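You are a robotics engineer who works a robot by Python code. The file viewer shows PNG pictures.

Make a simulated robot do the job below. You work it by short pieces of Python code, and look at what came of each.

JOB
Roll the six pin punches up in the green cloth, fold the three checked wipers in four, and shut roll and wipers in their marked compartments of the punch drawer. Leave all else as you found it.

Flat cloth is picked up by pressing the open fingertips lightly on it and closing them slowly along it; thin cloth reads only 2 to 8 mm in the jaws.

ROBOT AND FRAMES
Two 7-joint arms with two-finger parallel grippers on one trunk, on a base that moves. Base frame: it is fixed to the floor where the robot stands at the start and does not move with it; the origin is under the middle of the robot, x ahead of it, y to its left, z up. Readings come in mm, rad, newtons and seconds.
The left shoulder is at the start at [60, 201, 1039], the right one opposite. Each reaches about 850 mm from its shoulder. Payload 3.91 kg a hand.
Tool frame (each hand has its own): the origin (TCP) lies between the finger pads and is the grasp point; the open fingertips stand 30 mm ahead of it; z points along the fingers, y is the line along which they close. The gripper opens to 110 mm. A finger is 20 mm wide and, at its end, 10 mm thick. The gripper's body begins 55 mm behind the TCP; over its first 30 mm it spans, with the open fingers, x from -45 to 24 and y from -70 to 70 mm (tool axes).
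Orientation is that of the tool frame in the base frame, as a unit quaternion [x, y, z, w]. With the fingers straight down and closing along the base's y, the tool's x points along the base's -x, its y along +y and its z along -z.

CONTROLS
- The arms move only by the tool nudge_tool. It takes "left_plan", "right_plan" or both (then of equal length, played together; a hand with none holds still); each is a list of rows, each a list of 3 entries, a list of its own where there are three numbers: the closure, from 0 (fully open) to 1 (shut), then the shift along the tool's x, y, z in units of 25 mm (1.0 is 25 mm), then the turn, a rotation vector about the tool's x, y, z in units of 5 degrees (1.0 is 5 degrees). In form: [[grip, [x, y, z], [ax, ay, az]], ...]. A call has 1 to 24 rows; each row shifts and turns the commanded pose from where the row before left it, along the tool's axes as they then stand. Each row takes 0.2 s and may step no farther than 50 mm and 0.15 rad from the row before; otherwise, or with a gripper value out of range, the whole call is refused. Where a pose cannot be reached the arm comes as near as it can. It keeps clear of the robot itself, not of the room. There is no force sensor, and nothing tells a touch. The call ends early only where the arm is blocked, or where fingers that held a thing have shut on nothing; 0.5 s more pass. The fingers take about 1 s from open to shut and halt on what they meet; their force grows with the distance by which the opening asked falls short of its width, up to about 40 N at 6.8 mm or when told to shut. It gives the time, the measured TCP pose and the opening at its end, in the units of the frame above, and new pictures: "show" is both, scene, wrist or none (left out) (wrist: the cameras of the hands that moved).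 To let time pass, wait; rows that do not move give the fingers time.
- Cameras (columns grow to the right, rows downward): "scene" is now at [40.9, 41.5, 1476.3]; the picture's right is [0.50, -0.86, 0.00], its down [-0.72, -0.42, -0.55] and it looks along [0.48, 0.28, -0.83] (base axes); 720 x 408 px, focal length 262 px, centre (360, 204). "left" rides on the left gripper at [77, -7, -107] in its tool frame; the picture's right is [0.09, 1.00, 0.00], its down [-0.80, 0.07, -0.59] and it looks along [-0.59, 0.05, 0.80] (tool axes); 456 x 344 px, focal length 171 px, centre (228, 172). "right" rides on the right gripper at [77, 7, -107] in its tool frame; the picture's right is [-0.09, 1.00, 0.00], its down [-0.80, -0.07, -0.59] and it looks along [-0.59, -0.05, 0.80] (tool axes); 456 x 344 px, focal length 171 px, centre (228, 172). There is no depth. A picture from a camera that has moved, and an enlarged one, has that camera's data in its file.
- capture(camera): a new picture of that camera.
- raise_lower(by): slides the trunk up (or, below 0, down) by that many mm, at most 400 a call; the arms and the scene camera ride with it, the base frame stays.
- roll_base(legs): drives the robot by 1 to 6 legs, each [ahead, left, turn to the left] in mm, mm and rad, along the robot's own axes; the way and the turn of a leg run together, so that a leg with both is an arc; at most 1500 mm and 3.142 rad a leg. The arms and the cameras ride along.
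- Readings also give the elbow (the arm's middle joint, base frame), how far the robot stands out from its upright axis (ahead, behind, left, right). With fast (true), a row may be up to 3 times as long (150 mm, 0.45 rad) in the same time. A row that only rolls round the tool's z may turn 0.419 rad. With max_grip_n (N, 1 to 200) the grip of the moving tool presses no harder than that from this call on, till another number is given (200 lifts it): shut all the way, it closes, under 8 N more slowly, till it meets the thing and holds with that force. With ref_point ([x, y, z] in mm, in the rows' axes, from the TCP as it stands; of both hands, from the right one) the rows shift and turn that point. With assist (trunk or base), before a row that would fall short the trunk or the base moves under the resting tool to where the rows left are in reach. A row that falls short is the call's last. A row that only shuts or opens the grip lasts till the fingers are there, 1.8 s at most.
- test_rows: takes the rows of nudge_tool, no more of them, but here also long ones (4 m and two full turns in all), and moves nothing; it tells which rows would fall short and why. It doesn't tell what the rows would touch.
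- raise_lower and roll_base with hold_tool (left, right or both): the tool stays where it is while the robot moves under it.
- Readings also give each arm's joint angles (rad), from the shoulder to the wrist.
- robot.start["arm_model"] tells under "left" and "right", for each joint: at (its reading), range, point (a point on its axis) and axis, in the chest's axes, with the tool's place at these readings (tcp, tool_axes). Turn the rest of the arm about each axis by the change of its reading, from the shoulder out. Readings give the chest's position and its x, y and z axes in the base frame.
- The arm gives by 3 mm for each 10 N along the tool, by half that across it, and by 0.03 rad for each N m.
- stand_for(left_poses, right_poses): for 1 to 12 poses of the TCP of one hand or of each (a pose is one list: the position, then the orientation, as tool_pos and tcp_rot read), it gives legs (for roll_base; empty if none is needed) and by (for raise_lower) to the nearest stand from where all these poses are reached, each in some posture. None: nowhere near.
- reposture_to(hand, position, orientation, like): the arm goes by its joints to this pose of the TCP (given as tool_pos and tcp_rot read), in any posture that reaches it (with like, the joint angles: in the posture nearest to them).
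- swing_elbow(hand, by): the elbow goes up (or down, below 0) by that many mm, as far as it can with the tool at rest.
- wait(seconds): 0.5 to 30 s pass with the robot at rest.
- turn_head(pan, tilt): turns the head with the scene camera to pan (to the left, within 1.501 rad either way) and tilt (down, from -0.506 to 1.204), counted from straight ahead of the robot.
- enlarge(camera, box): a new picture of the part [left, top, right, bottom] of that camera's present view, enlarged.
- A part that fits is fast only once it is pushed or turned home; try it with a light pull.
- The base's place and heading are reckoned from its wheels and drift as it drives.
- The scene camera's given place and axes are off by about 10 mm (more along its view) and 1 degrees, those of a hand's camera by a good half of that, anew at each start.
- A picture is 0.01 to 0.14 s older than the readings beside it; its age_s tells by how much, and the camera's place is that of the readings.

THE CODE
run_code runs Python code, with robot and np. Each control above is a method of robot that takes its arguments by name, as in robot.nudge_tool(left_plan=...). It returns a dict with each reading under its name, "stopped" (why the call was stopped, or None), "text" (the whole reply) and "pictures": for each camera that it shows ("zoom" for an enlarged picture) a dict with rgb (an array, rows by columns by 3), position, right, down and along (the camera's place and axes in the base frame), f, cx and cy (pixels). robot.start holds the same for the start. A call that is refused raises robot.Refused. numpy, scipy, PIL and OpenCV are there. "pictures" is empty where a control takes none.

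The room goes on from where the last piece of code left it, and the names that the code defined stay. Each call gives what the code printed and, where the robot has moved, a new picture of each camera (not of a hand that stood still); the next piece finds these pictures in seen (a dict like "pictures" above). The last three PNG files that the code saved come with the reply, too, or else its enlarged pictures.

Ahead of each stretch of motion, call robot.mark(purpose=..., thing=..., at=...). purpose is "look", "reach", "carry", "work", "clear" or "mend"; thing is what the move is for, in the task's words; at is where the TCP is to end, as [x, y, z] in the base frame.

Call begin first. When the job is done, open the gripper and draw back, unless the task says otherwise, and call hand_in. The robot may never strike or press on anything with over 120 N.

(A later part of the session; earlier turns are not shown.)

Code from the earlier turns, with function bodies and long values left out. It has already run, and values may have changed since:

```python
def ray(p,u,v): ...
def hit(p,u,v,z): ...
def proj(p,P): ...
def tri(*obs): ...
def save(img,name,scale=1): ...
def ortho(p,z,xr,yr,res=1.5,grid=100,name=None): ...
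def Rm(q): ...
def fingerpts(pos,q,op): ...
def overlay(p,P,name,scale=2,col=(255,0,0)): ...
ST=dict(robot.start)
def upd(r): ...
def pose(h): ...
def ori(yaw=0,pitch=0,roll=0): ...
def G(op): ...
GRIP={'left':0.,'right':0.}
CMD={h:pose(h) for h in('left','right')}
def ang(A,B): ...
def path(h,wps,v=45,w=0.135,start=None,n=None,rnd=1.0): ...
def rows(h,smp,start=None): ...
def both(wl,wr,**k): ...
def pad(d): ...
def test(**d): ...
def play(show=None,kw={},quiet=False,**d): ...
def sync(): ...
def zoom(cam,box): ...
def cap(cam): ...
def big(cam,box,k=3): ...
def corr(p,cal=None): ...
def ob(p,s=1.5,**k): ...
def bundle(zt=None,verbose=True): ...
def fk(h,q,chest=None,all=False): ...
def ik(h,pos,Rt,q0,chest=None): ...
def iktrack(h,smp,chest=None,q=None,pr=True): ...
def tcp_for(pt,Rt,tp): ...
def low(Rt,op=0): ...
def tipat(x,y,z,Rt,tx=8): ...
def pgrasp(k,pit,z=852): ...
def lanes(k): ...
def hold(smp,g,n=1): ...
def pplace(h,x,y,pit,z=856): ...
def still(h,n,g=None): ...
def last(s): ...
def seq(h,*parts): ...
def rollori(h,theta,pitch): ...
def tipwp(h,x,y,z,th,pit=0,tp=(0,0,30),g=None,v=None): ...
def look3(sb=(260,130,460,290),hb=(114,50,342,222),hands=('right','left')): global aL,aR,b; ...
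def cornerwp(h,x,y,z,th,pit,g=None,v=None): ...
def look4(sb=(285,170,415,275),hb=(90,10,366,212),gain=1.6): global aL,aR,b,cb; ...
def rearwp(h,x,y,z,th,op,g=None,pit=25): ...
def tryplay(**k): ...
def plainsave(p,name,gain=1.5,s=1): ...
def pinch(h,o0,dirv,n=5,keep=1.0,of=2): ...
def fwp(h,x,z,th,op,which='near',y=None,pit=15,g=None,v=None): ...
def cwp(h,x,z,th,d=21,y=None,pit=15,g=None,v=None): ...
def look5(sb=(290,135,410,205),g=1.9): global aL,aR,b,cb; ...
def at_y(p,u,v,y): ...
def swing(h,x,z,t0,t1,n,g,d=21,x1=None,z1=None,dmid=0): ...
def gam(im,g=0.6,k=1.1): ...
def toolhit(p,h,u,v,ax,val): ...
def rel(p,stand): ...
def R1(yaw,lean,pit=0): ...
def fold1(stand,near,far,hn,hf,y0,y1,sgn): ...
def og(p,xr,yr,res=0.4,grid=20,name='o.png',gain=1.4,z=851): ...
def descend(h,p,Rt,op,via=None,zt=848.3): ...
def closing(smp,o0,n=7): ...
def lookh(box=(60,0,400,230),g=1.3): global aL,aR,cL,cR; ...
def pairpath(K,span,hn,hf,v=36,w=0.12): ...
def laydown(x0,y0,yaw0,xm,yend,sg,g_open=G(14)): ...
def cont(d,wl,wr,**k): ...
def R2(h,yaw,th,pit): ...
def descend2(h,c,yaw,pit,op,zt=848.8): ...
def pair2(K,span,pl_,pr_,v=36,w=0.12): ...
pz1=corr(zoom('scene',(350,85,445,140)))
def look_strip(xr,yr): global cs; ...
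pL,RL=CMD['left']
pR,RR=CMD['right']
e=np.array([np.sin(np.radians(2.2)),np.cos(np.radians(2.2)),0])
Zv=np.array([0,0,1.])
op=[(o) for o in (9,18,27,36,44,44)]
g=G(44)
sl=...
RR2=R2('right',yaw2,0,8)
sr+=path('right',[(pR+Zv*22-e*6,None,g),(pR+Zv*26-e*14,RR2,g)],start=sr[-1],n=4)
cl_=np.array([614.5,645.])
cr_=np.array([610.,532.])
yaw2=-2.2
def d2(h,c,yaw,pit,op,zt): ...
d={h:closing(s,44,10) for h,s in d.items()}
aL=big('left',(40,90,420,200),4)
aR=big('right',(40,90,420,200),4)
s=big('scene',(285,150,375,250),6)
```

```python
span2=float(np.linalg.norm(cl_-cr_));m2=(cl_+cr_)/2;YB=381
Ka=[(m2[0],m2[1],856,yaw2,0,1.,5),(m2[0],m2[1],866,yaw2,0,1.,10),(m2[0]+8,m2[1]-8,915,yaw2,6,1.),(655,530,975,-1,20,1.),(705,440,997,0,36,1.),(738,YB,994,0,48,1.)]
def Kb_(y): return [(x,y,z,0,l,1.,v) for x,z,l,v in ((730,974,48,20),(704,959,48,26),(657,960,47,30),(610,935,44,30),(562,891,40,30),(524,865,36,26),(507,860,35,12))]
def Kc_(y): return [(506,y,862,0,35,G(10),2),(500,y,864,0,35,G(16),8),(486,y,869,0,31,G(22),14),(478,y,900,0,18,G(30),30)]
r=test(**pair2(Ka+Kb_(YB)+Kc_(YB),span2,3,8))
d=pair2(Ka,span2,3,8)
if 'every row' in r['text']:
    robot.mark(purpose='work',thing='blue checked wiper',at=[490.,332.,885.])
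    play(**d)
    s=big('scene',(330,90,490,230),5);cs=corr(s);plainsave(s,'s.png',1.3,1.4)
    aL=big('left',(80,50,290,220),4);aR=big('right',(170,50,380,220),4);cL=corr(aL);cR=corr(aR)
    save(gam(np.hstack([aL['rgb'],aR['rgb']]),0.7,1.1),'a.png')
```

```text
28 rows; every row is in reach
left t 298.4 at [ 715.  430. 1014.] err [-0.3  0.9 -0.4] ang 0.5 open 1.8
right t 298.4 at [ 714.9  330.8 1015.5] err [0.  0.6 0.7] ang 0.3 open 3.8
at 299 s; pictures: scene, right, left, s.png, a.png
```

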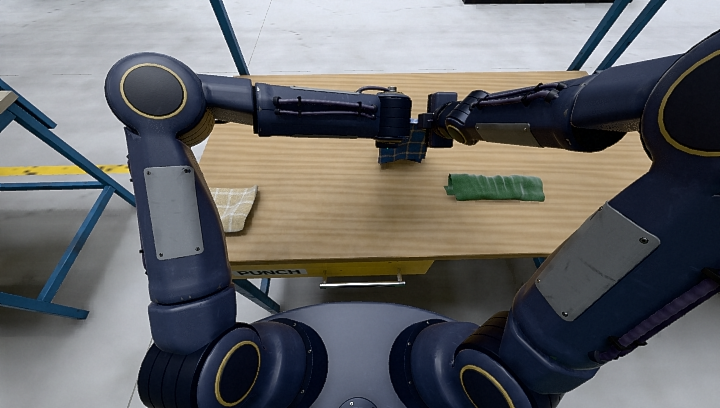

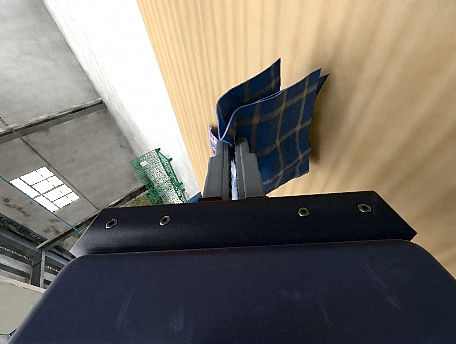

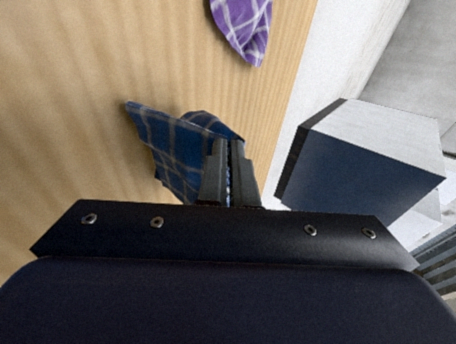

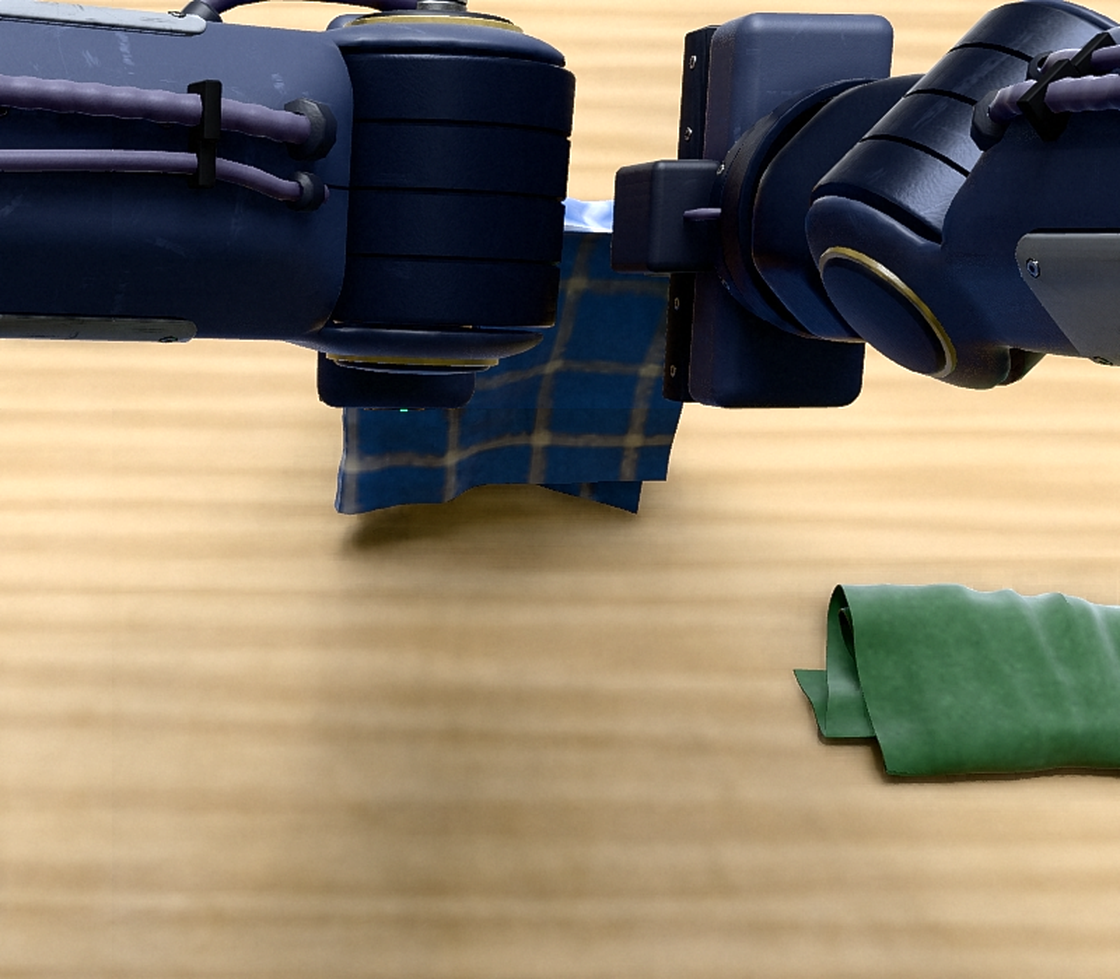

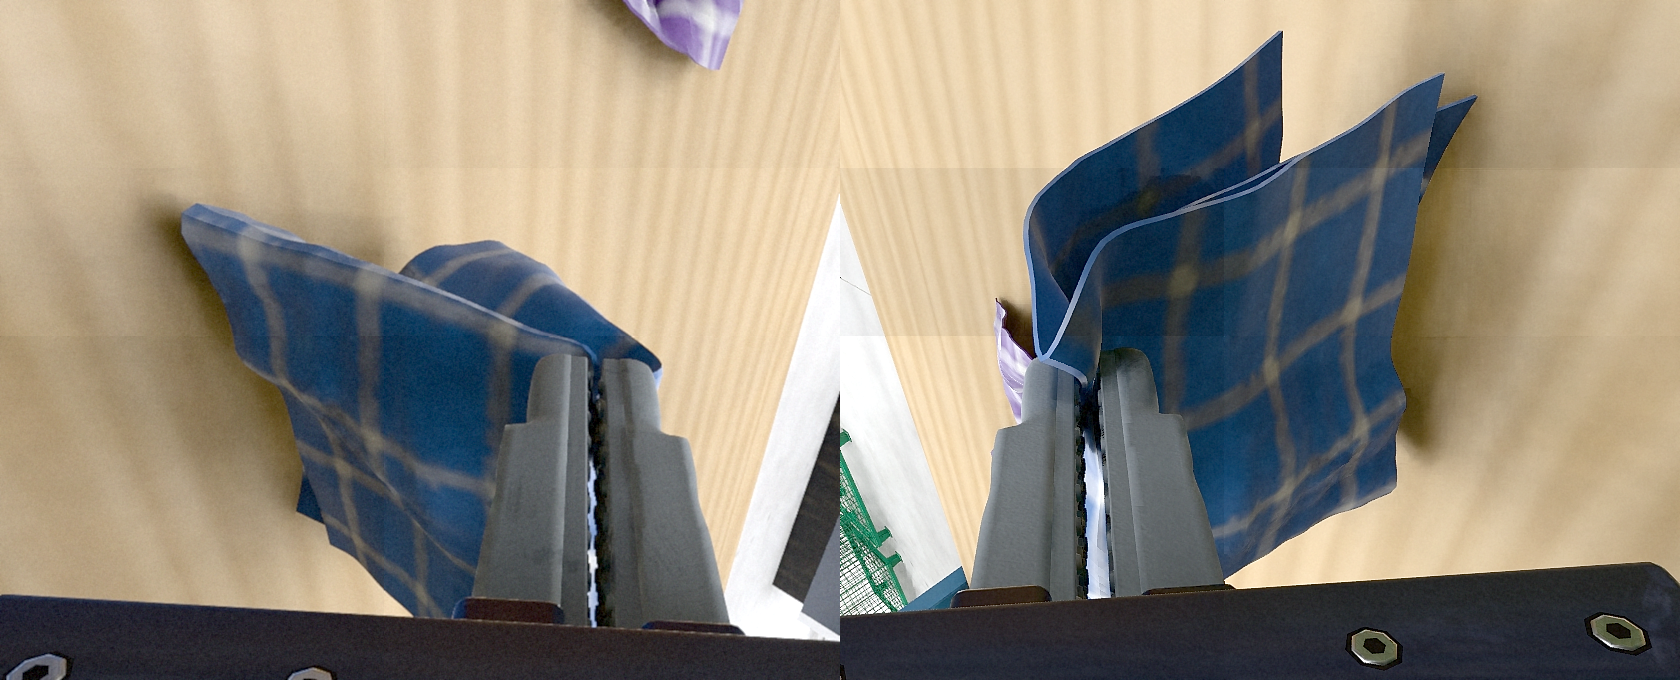

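```python
pzL1=corr(big('left',(190,0,290,80),5))
d=pair2(Kb_(YB),span2,3,8);play(**d)
s=big('scene',(330,150,470,270),5);cs=corr(s);plainsave(s,'s.png',1.3,1.4)
d=pair2(Kc_(YB)+[(495,YB,935,0,6,G(40),30)],span2,3,8)
robot.mark(purpose='clear',thing='blue checked wiper',at=[float(v) for v in d['right'][-1][0]])
play(**d)
pz2=corr(zoom('scene',(290,88,385,142)));plainsave(pz2,'p2.png',1.3,2)
lookh((0,0,456,230))
```

```text
left t 301.5 at [489.1 430.6 885.1] err [-0.4  1.5  0.1] ang 0.3 open 1.8
right t 301.5 at [489.3 330.1 886.5] err [ 0.1 -0.1  1. ] ang 0.4 open 3.8
left t 304.4 at [491.4 430.7 965.7] err [-0.4  1.6  0.4] ang 0.2 open 40.5
right t 304.4 at [491.5 329.6 966.2] err [-0.2 -0.6  0.3] ang 0.2 open 40.2
at 304 s; pictures: scene, right, left, s.png, p2.png
```

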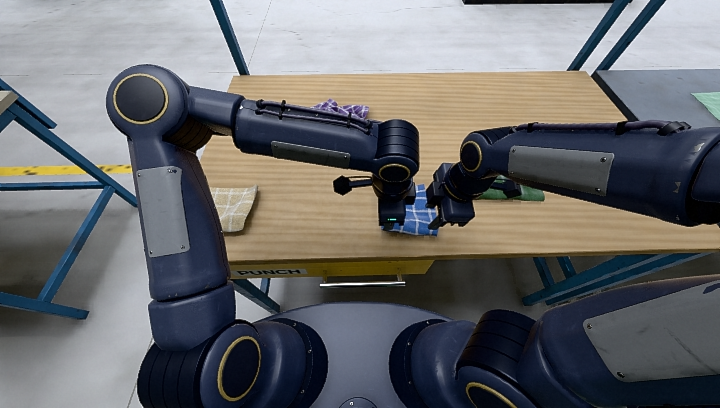

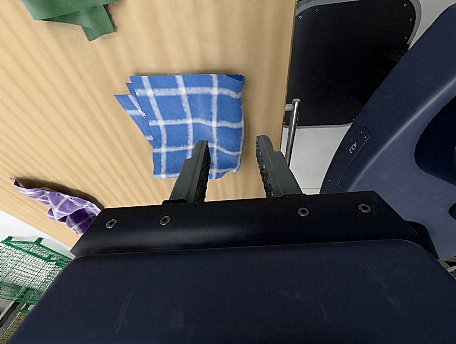

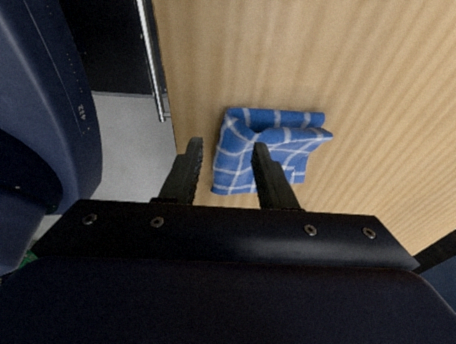

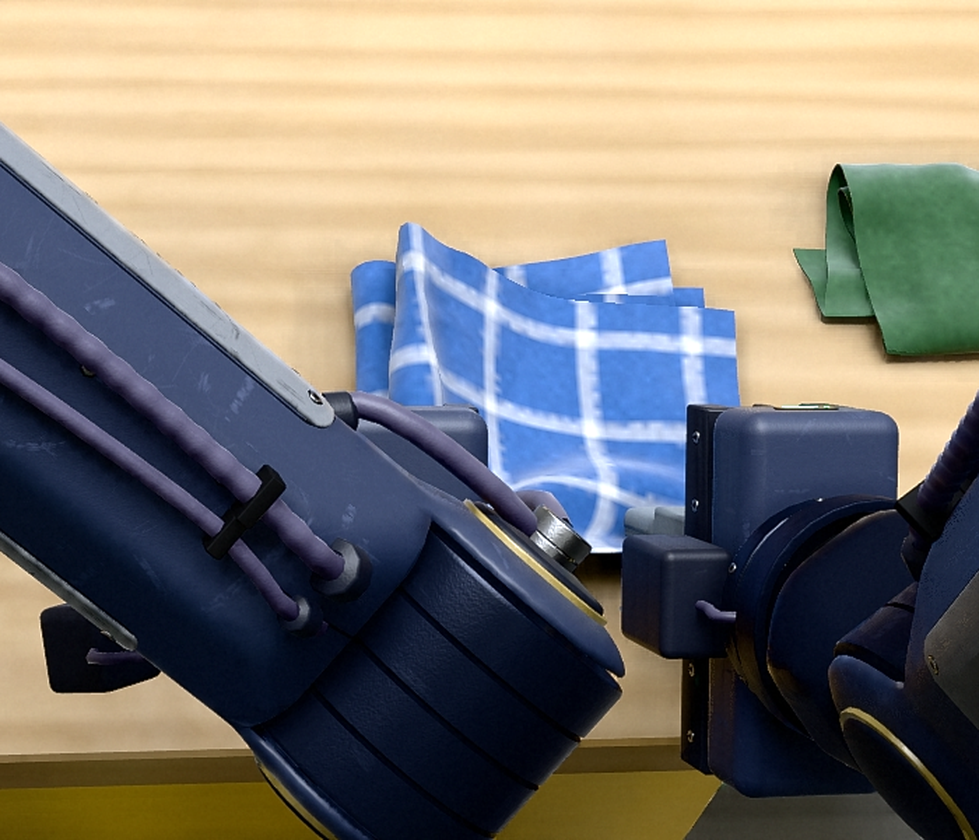

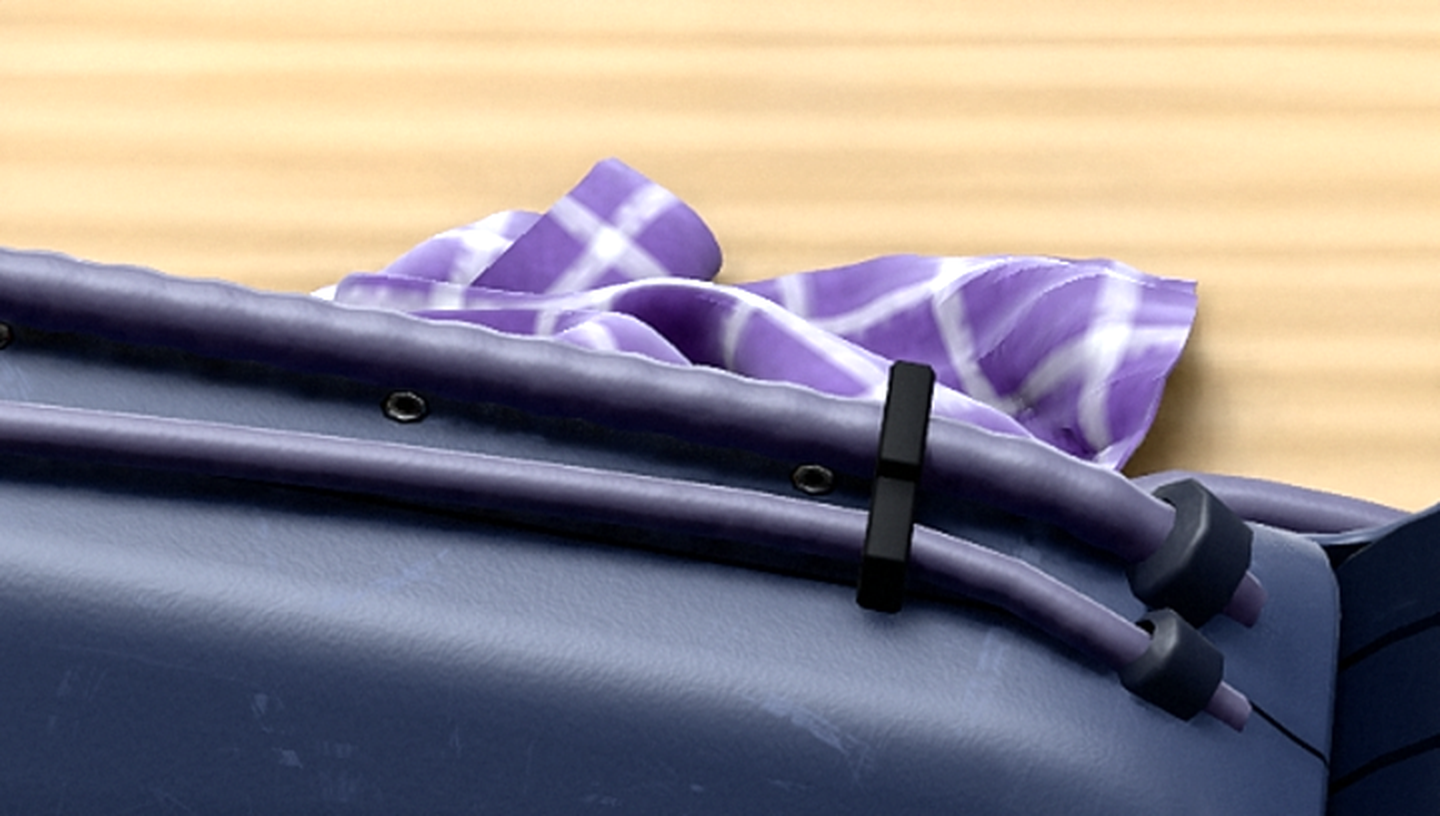

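```python
aL=big('left',(190,85,350,205),5);aR=big('right',(100,55,260,195),5);cL=corr(aL);cR=corr(aR)
im=np.zeros((700,1600,3));im[:600,:800]=aL['rgb'];im[:,800:]=aR['rgb'];save((im*1.3).clip(0,255),'a.png')
L=corr(cap('left'));Rr_=corr(cap('right'))
print('fin tip',tri((cs,408/1.4,224/1.4),(L,332,134)))
for nm,(u,v) in dict(c1=(665,240),c2=(703,289),c3=(735,310),lowcrease=(355,265)).items(): print(nm,hit(cs,u/1.4,v/1.4,854))
print('purple R corner',tri((pz1,1170/2,300/2),(pz2,1196/2,283/2)), hit(pz1,1170/2,300/2,860),hit(pz2,1196/2,283/2,860))
plainsave(pzL1,'p3.png',1.3,2)
```

```text
fin tip (array([645.4, 413.4, 864.6]), [0.4, 0.4])
c1 [646.4 309.1 854. ]
c2 [622.4 297.3 854. ]
c3 [612.4 286.1 854. ]
lowcrease [633.4 434.3 854. ]
purple R corner (array([944.3, 462.2, 881.8]), [0.9, 0.9]) [971.8 453.5 860. ] [974.5 461.  860. ]
at 304 s; pictures: a.png, p3.png
```

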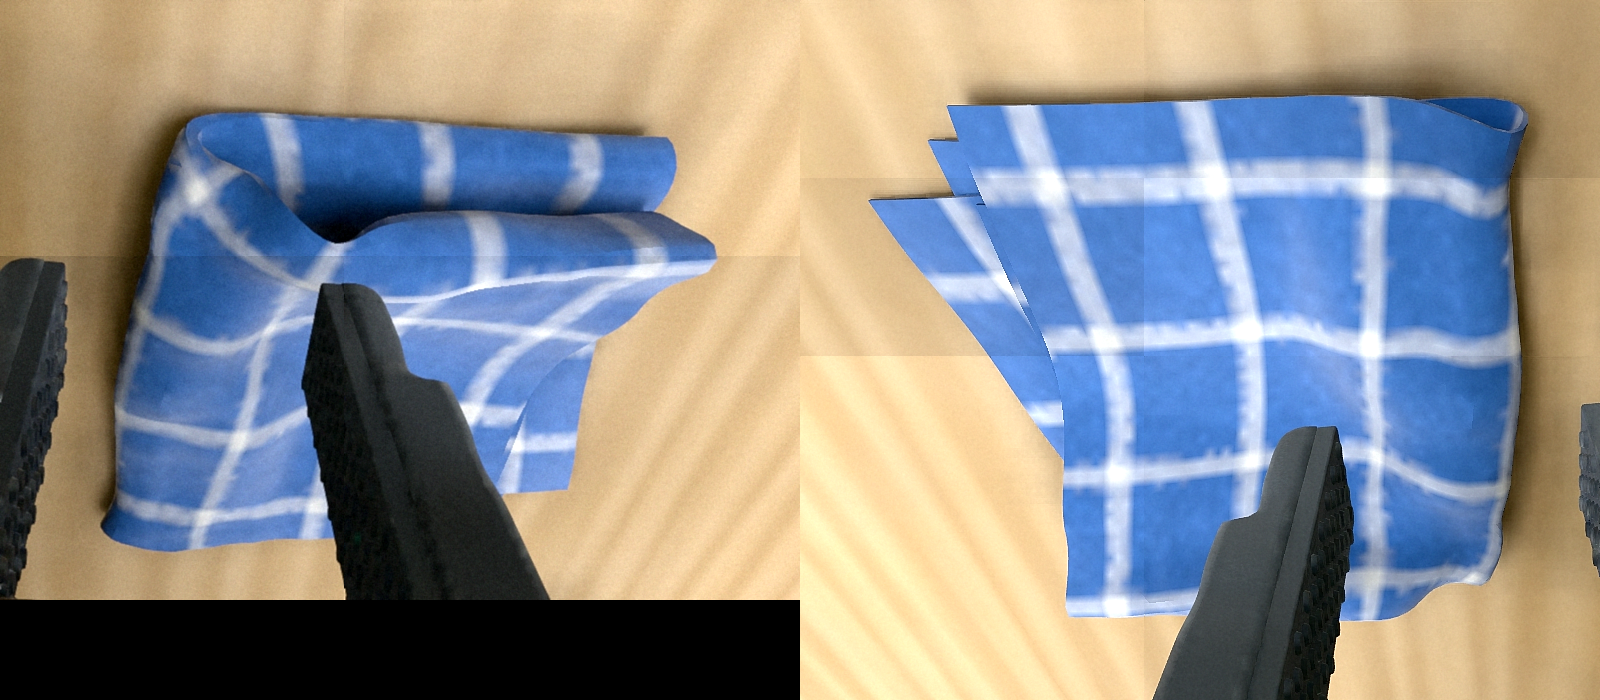

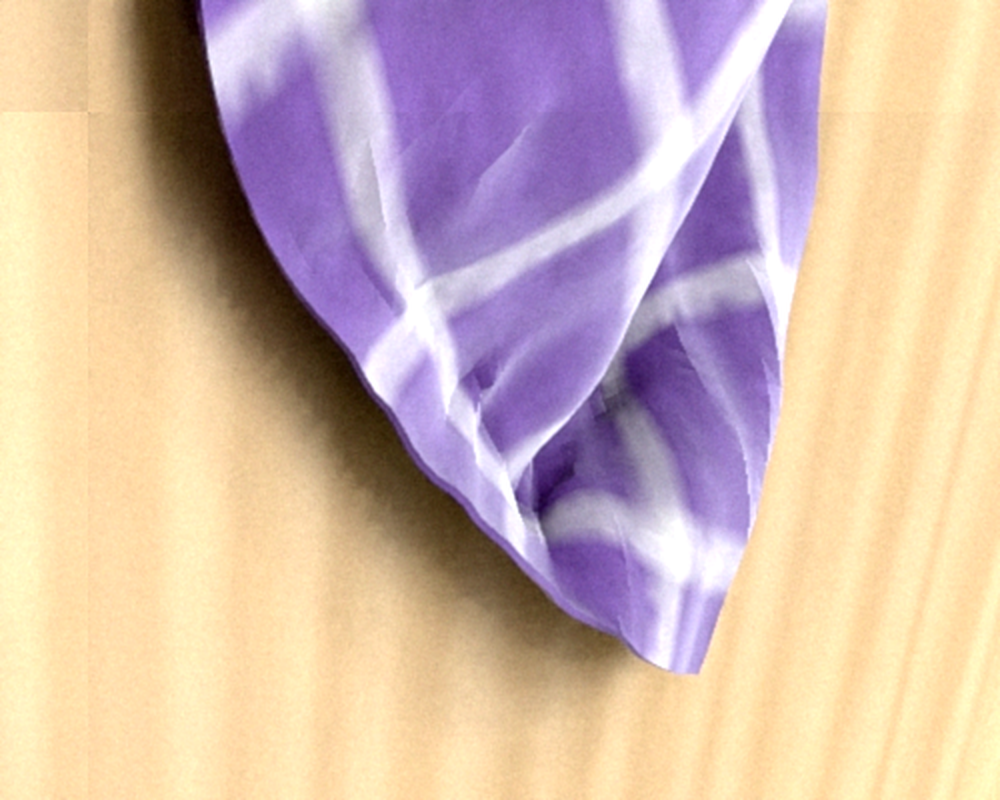

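```python
print(hit(pz1,453/2,705/2,856))
Rt=ori(0,12)
wl=[((560,480,985),ori(-65,4),G(38)),((720,560,985),ori(-25,10),G(38)),(tipat(845,594,915,Rt,10),Rt,G(38))]
d=dict(left=path('left',wl))
r=test(**d)
robot.mark(purpose='reach',thing='purple checked wiper',at=[float(v) for v in d['left'][-1][0]])
play(**d)
aL=big('left',(60,60,400,215),4);cL=corr(aL);plainsave(aL,'a.png',1.3)
pz2=corr(zoom('scene',(290,88,385,142)));plainsave(pz2,'p2.png',1.3,2)
```

```text
[838.9 626.8 856. ]
13 rows; every row is in reach
left t 307.8 at [848.8 595.3 946.7] err [0.3 1.3 0.3] ang 0.2 open 37.5
at 308 s; pictures: scene, left, a.png, p2.png
```

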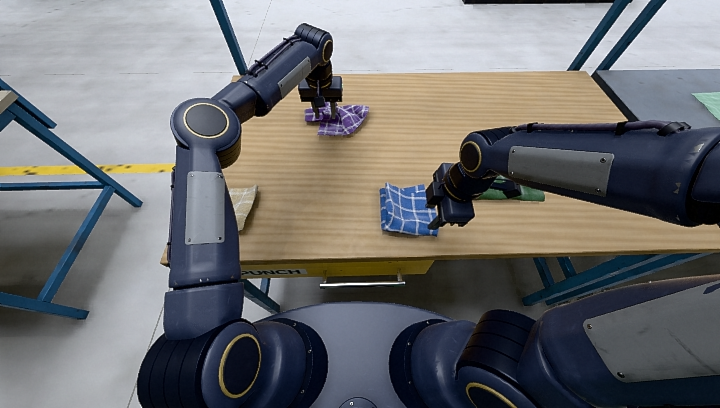

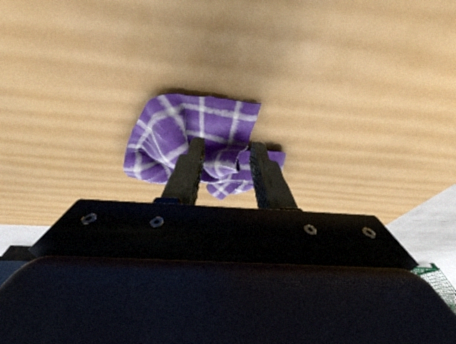

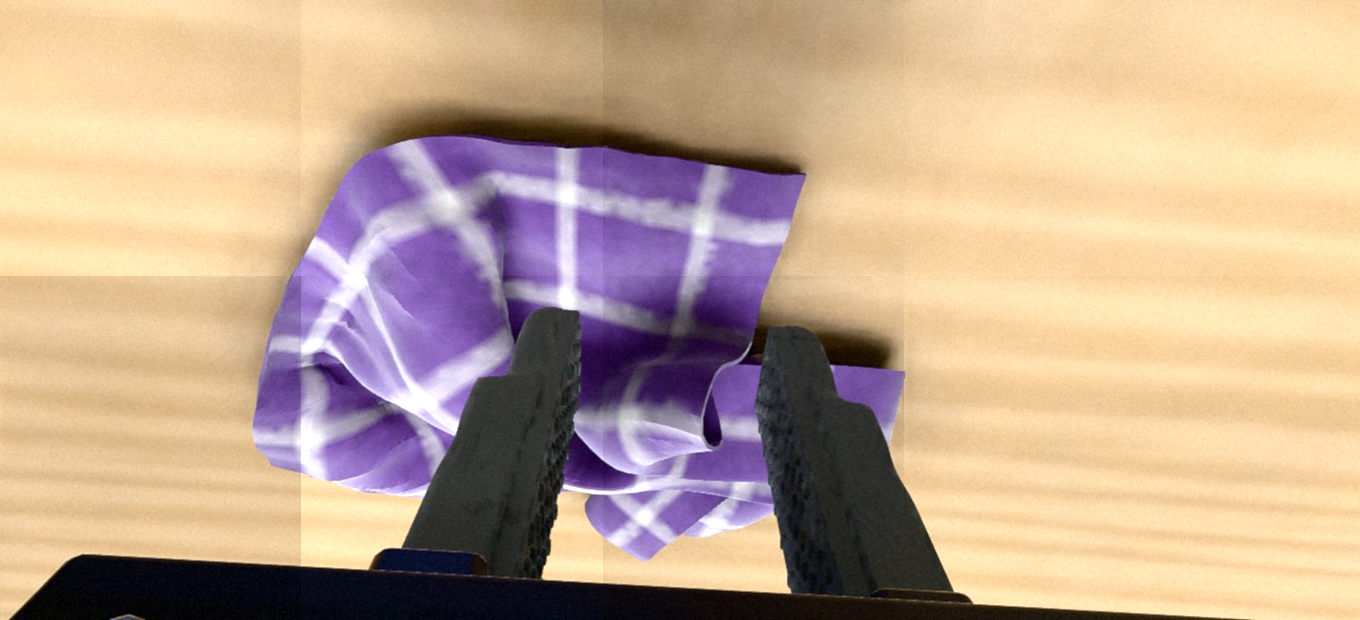

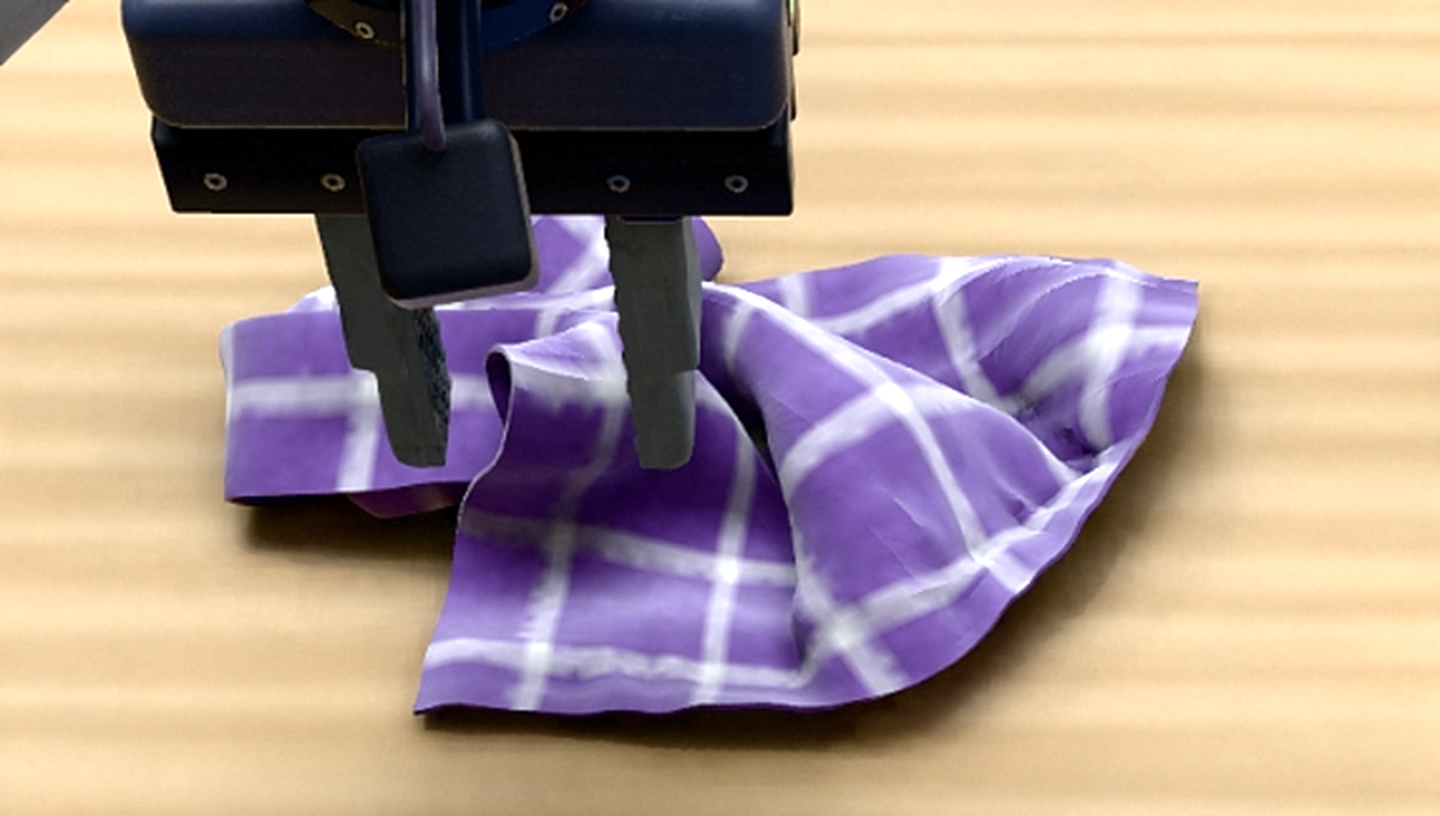

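```python
F=dict(A=((805,175),(415,712),(453,705)),l1=((717,166),(527,708),(563,701)),l2=((568,148),(706,703),(738,697)),l3=((400,143),(888,693),(927,683)),l4=((313,240),(1022,588),(1040,587)),l5=((268,343),(1110,465),(1118,460)),l6=((255,437),(1183,335),(1173,340)),B=((270,464),(1196,283),(1170,300)),
 x1=((705,220),(540,657),(565,652)),x2=((568,195),(715,673),(735,668)),y1=((686,325),(561,535),(571,533)),y2=((568,303),(728,568),(729,567)),flap=((904,372),(226,500),(240,499)),top=((642,560),None,(570,170)))
for k,(a,b_,c_) in F.items():
    o=[(cL,*a)]
    if b_: o.append((pz2,b_[0]/2,b_[1]/2))
    print(k,tri(*o) if b_ else '',tri((cL,*a),(pz1,c_[0]/2,c_[1]/2)))
```

```text
A (array([842.1, 629.1, 852.6]), [0.1, 0.1]) (array([840.1, 627.5, 855.6]), [0.9, 0.9])
l1 (array([840.6, 605.1, 855.3]), [0.1, 0.1]) (array([838.8, 604. , 857.9]), [1.0, 1.0])
l2 (array([837.6, 567. , 859.4]), [0.3, 0.3]) (array([836.8, 566.6, 860.6]), [0.9, 0.9])
l3 (array([837.7, 527.8, 863.3]), [0.7, 0.7]) (array([838.9, 525.8, 862.4]), [1.0, 1.0])
l4 (array([864.5, 500.3, 867.4]), [0.1, 0.1]) (array([866.8, 498.1, 864.7]), [0.6, 0.6])
l5 (array([894.7, 481.5, 875.1]), [0.4, 0.4]) (array([898.2, 478.7, 872.7]), [0.9, 0.9])
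l6 (array([933.1, 465.4, 878.2]), [0.1, 0.1]) (array([940.9, 460. , 872.1]), [0.4, 0.4])
B (array([952.3, 462.2, 875.3]), [1.2, 1.2]) (array([959.3, 457.4, 868.8]), [0.5, 0.5])
x1 (array([856. , 603.7, 855.2]), [0.3, 0.3]) (array([853.7, 602.8, 858.4]), [1.0, 1.0])
x2 (array([853.1, 566.1, 853.6]), [0.1, 0.1]) (array([852.2, 565.4, 855. ]), [1.0, 1.0])
y1 (array([889.4, 601.4, 859.3]), [0.7, 0.7]) (array([882.8, 600.6, 866.6]), [1.1, 1.1])
y2 (array([891.7, 565. , 848.9]), [0.4, 0.4]) (array([891.4, 563.3, 849.4]), [1.4, 1.4])
flap (array([902.6, 675.5, 857.5]), [0.1, 0.1]) (array([898.2, 672.8, 862.3]), [0.5, 0.5])
top  (array([996.1, 594.8, 876.1]), [0.3, 0.3])
at 308 s; pictures: none, as the robot has not moved
```

```python
Rt=ori(1,12);p=tipat(844,598.5,848.3,Rt,10)
s=closing(path('left',descend('left',p,Rt,38,zt=848.3)),38)
robot.mark(purpose='reach',thing='purple checked wiper',at=[float(v) for v in s[-1][0]])
play(left=s)
def tp_(x,y,z,Rt,g=None,v=None):
    w=(tcp_for((x,y,z),Rt,(0,0,30)),Rt,g);return w+(v,) if v else w
up=path('left',[tp_(852,599,868,ori(1,12),1.,12),tp_(850,605,960,ori(1,20)),tp_(810,612,1100,ori(0,36)),tp_(740,620,1238,ori(0,52))])
r=test(left=up)
if ST['left_opening']>1 and 'every row' in r['text']:
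    robot.mark(purpose='work',thing='purple checked wiper',at=[float(v) for v in up[-1][0]])
    play(left=up)
    robot.wait(seconds=0.5) if False else None
    s=big('scene',(240,0,400,180),5);cs=corr(s);plainsave(s,'s.png',1.4,1.2)
    aR=cap('right');aL=cap('left');cL=corr(aL);cR=corr(aR)
```

```text
left t 312.0 at [848.  599.8 882.6] err [0.5 1.2 2.9] ang 0.3 open 2.2
12 rows; every row is in reach
left t 314.9 at [ 716.4  620.5 1256.9] err [0.  0.5 0.4] ang 0.4 open 2.2
at 316 s; pictures: scene, left, s.png
```

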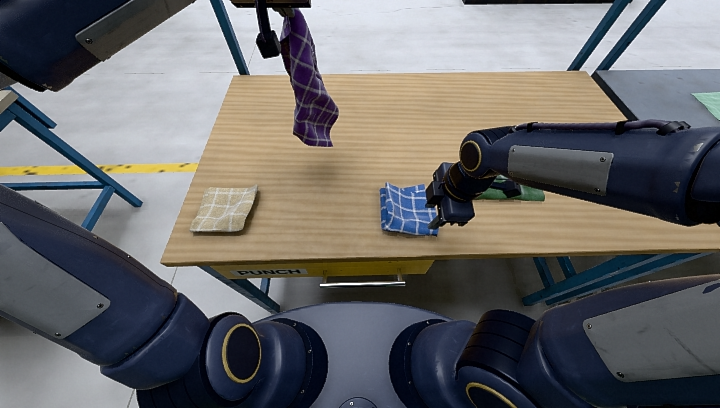

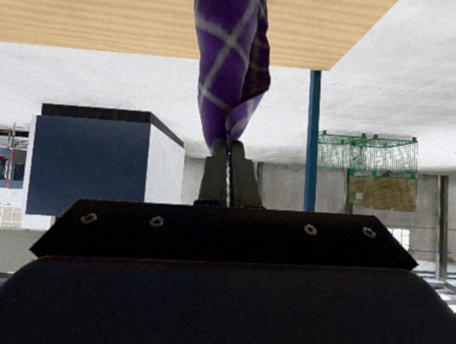

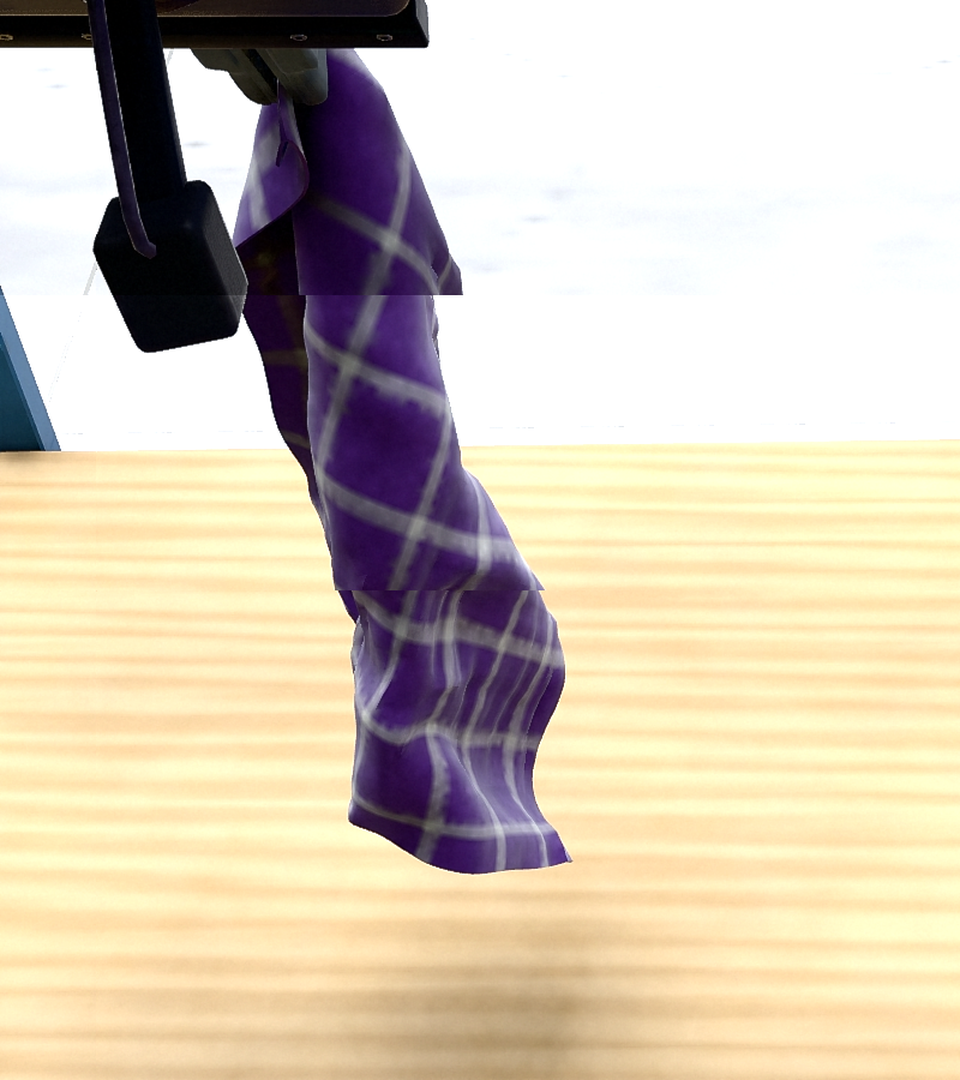

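```python
import time
r=upd(robot.wait(seconds=1.5))
s=zoom('scene',(230,60,390,160));cs=corr(s);plainsave(dict(rgb=gam(s['rgb'],0.7,1.1)),'s.png',1,2)
s1=zoom('scene',(230,0,390,90));cs1=corr(s1);plainsave(dict(rgb=gam(s1['rgb'],0.7,1.1)),'s1.png',1,2)
aR=cap('right');aL=cap('left');cL=corr(aL);cR=corr(aR)
save(gam(np.hstack([aL['rgb'],aR['rgb']]),0.7,1.1),'a.png',1.8)
```

```text
at 322 s; pictures: scene, s.png, s1.png, a.png
```

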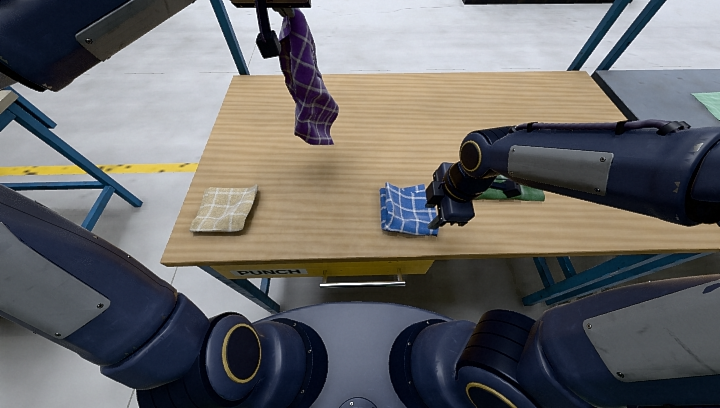

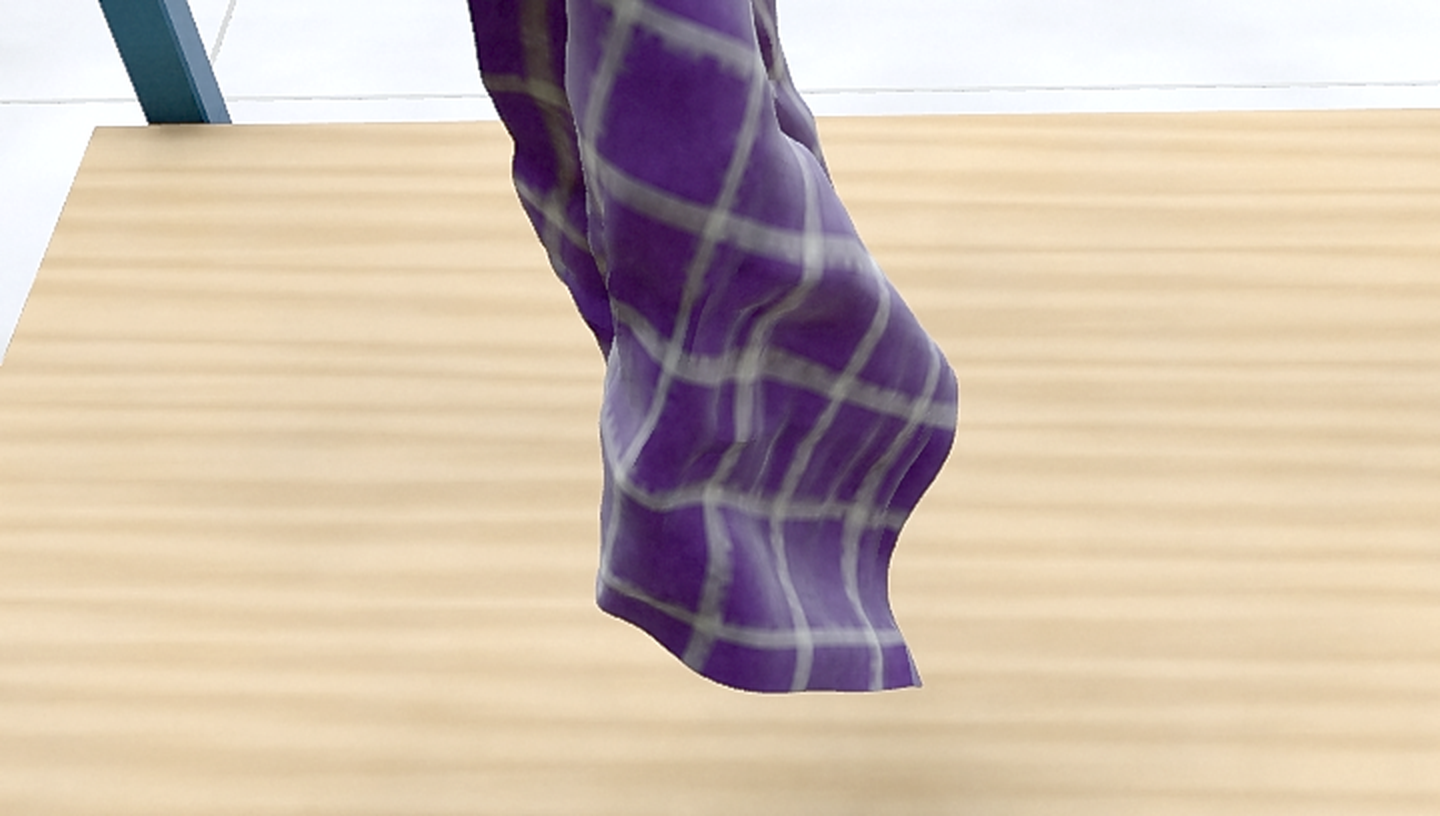

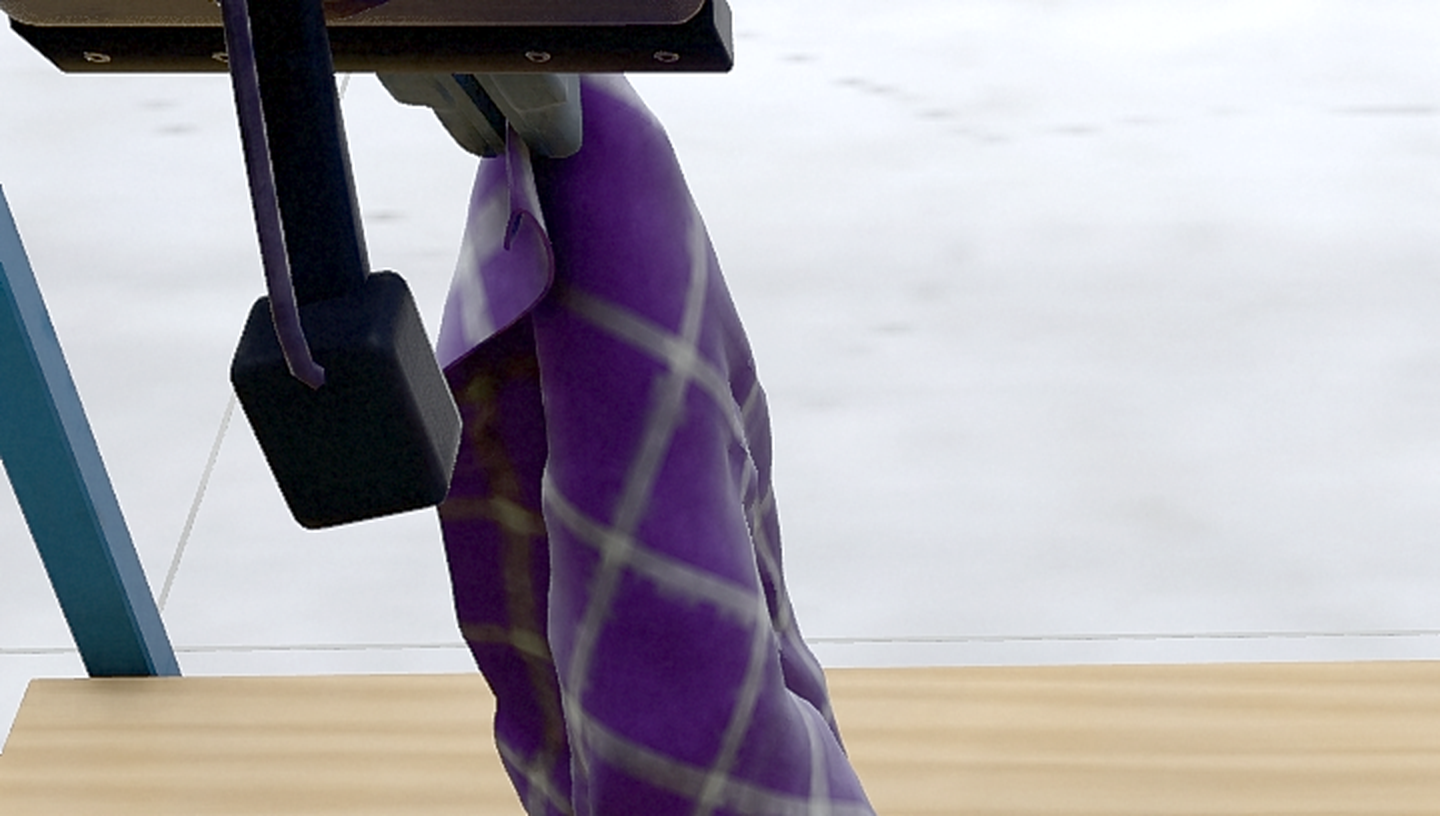

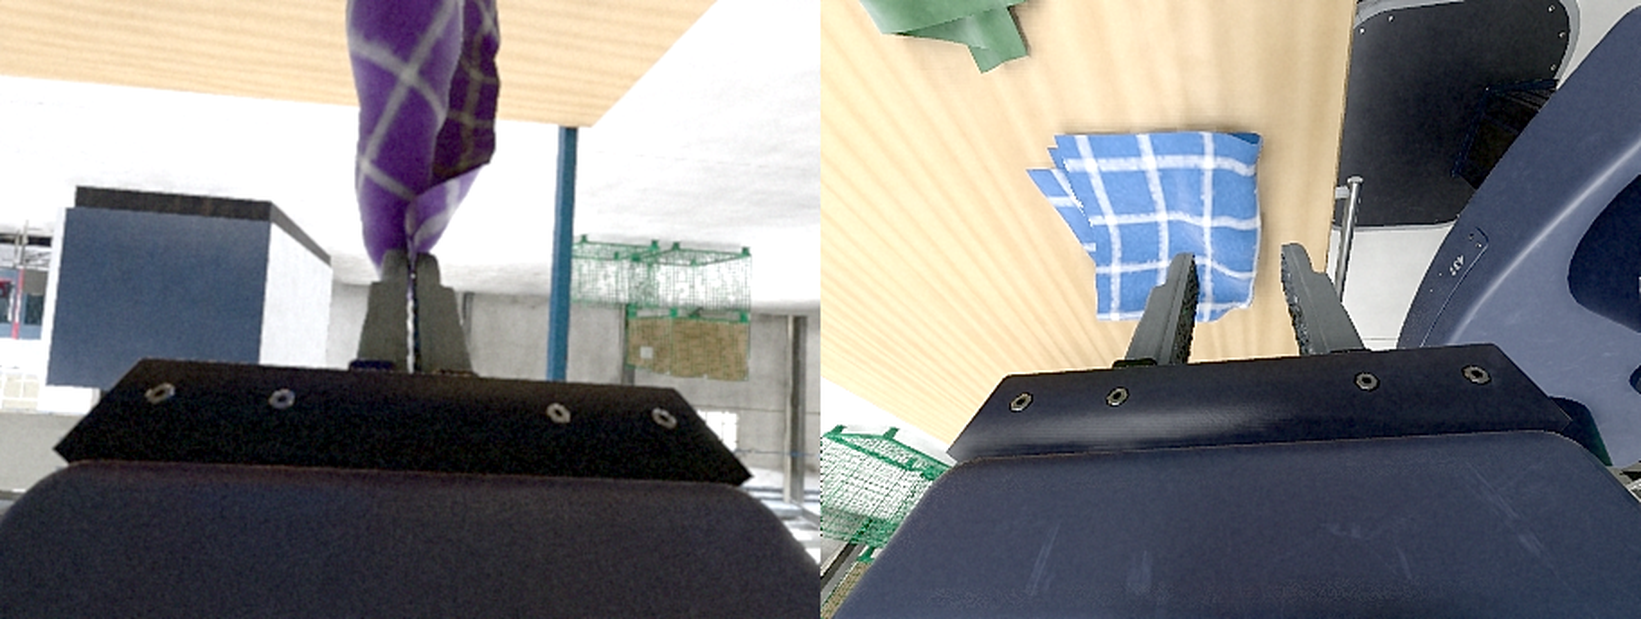

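```python
print(pose('left')[0],ST['left_opening'],ST['time'],GRIP)
def at_x(p,u,v,x):
    o,d=ray(p,u,v);return o+d*(x-o[0])/d[0]
for u,v in ((598,603),(780,692),(920,686),(957,400)):
    print(u,v,[at_x(cs,u/2,v/2,x) for x in (700,730,760)])
lay=[tp_(715,540,1225,ori(-40,48),1.),tp_(705,470,1185,ori(-80,42)),tp_(705,505,1135,ori(-85,40),1.,32),tp_(708,600,1035,ori(-90,34),1.,32),tp_(712,690,945,ori(-90,26),1.,32),tp_(715,745,890,ori(-90,20),1.,28)]
d=dict(left=path('left',lay,v=40))
r=test(**d);iktrack('left',d['left'])
```

```text
[ 716.5  620.6 1256.5] 2.2 321.9 {'left': 1.0, 'right': 0.6363636363636364}
598 603 [array([700. , 654.1, 988.4]), array([730. , 663.8, 960.6]), array([760. , 673.5, 932.8])]
780 692 [array([700. , 603.7, 951.4]), array([730. , 610.3, 921.3]), array([760. , 616.9, 891.3])]
920 686 [array([700. , 558.8, 954.3]), array([730. , 562.7, 924.4]), array([760. , 566.6, 894.6])]
957 400 [array([ 700. ,  540.3, 1062.5]), array([ 730. ,  543.1, 1039.3]), array([ 760. ,  545.8, 1016. ])]
25 rows; every row is in reach
left q [0.78, 1.13, 1.3, 1.25, -1.07, 1.47, -1.19] err 0.0 margin 0.50 elbow [ 427.2  945.3 1100.2]
at 322 s; pictures: scene
```

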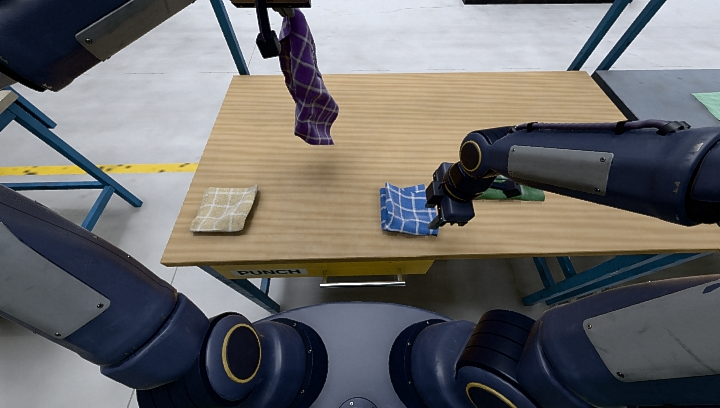

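```python
lay1=[tp_(718,545,1232,ori(-42,50),1.),tp_(705,480,1212,ori(-85,45))]
d=dict(left=path('left',lay1,v=35,w=0.12))
r=test(**d)
if 'every row' in r['text']:
    robot.mark(purpose='work',thing='purple checked wiper',at=[float(v) for v in d['left'][-1][0]])
    play(**d)
    s=zoom('scene',(230,10,500,163));cs=corr(s);plainsave(dict(rgb=gam(s['rgb'],0.7,1.1)),'s.png',1,2)
```

```text
14 rows; every row is in reach
left t 325.4 at [ 702.4  502.3 1233.8] err [-0.8  1.2  0.6] ang 0.2 open 2.2
at 326 s; pictures: scene, left, s.png
```

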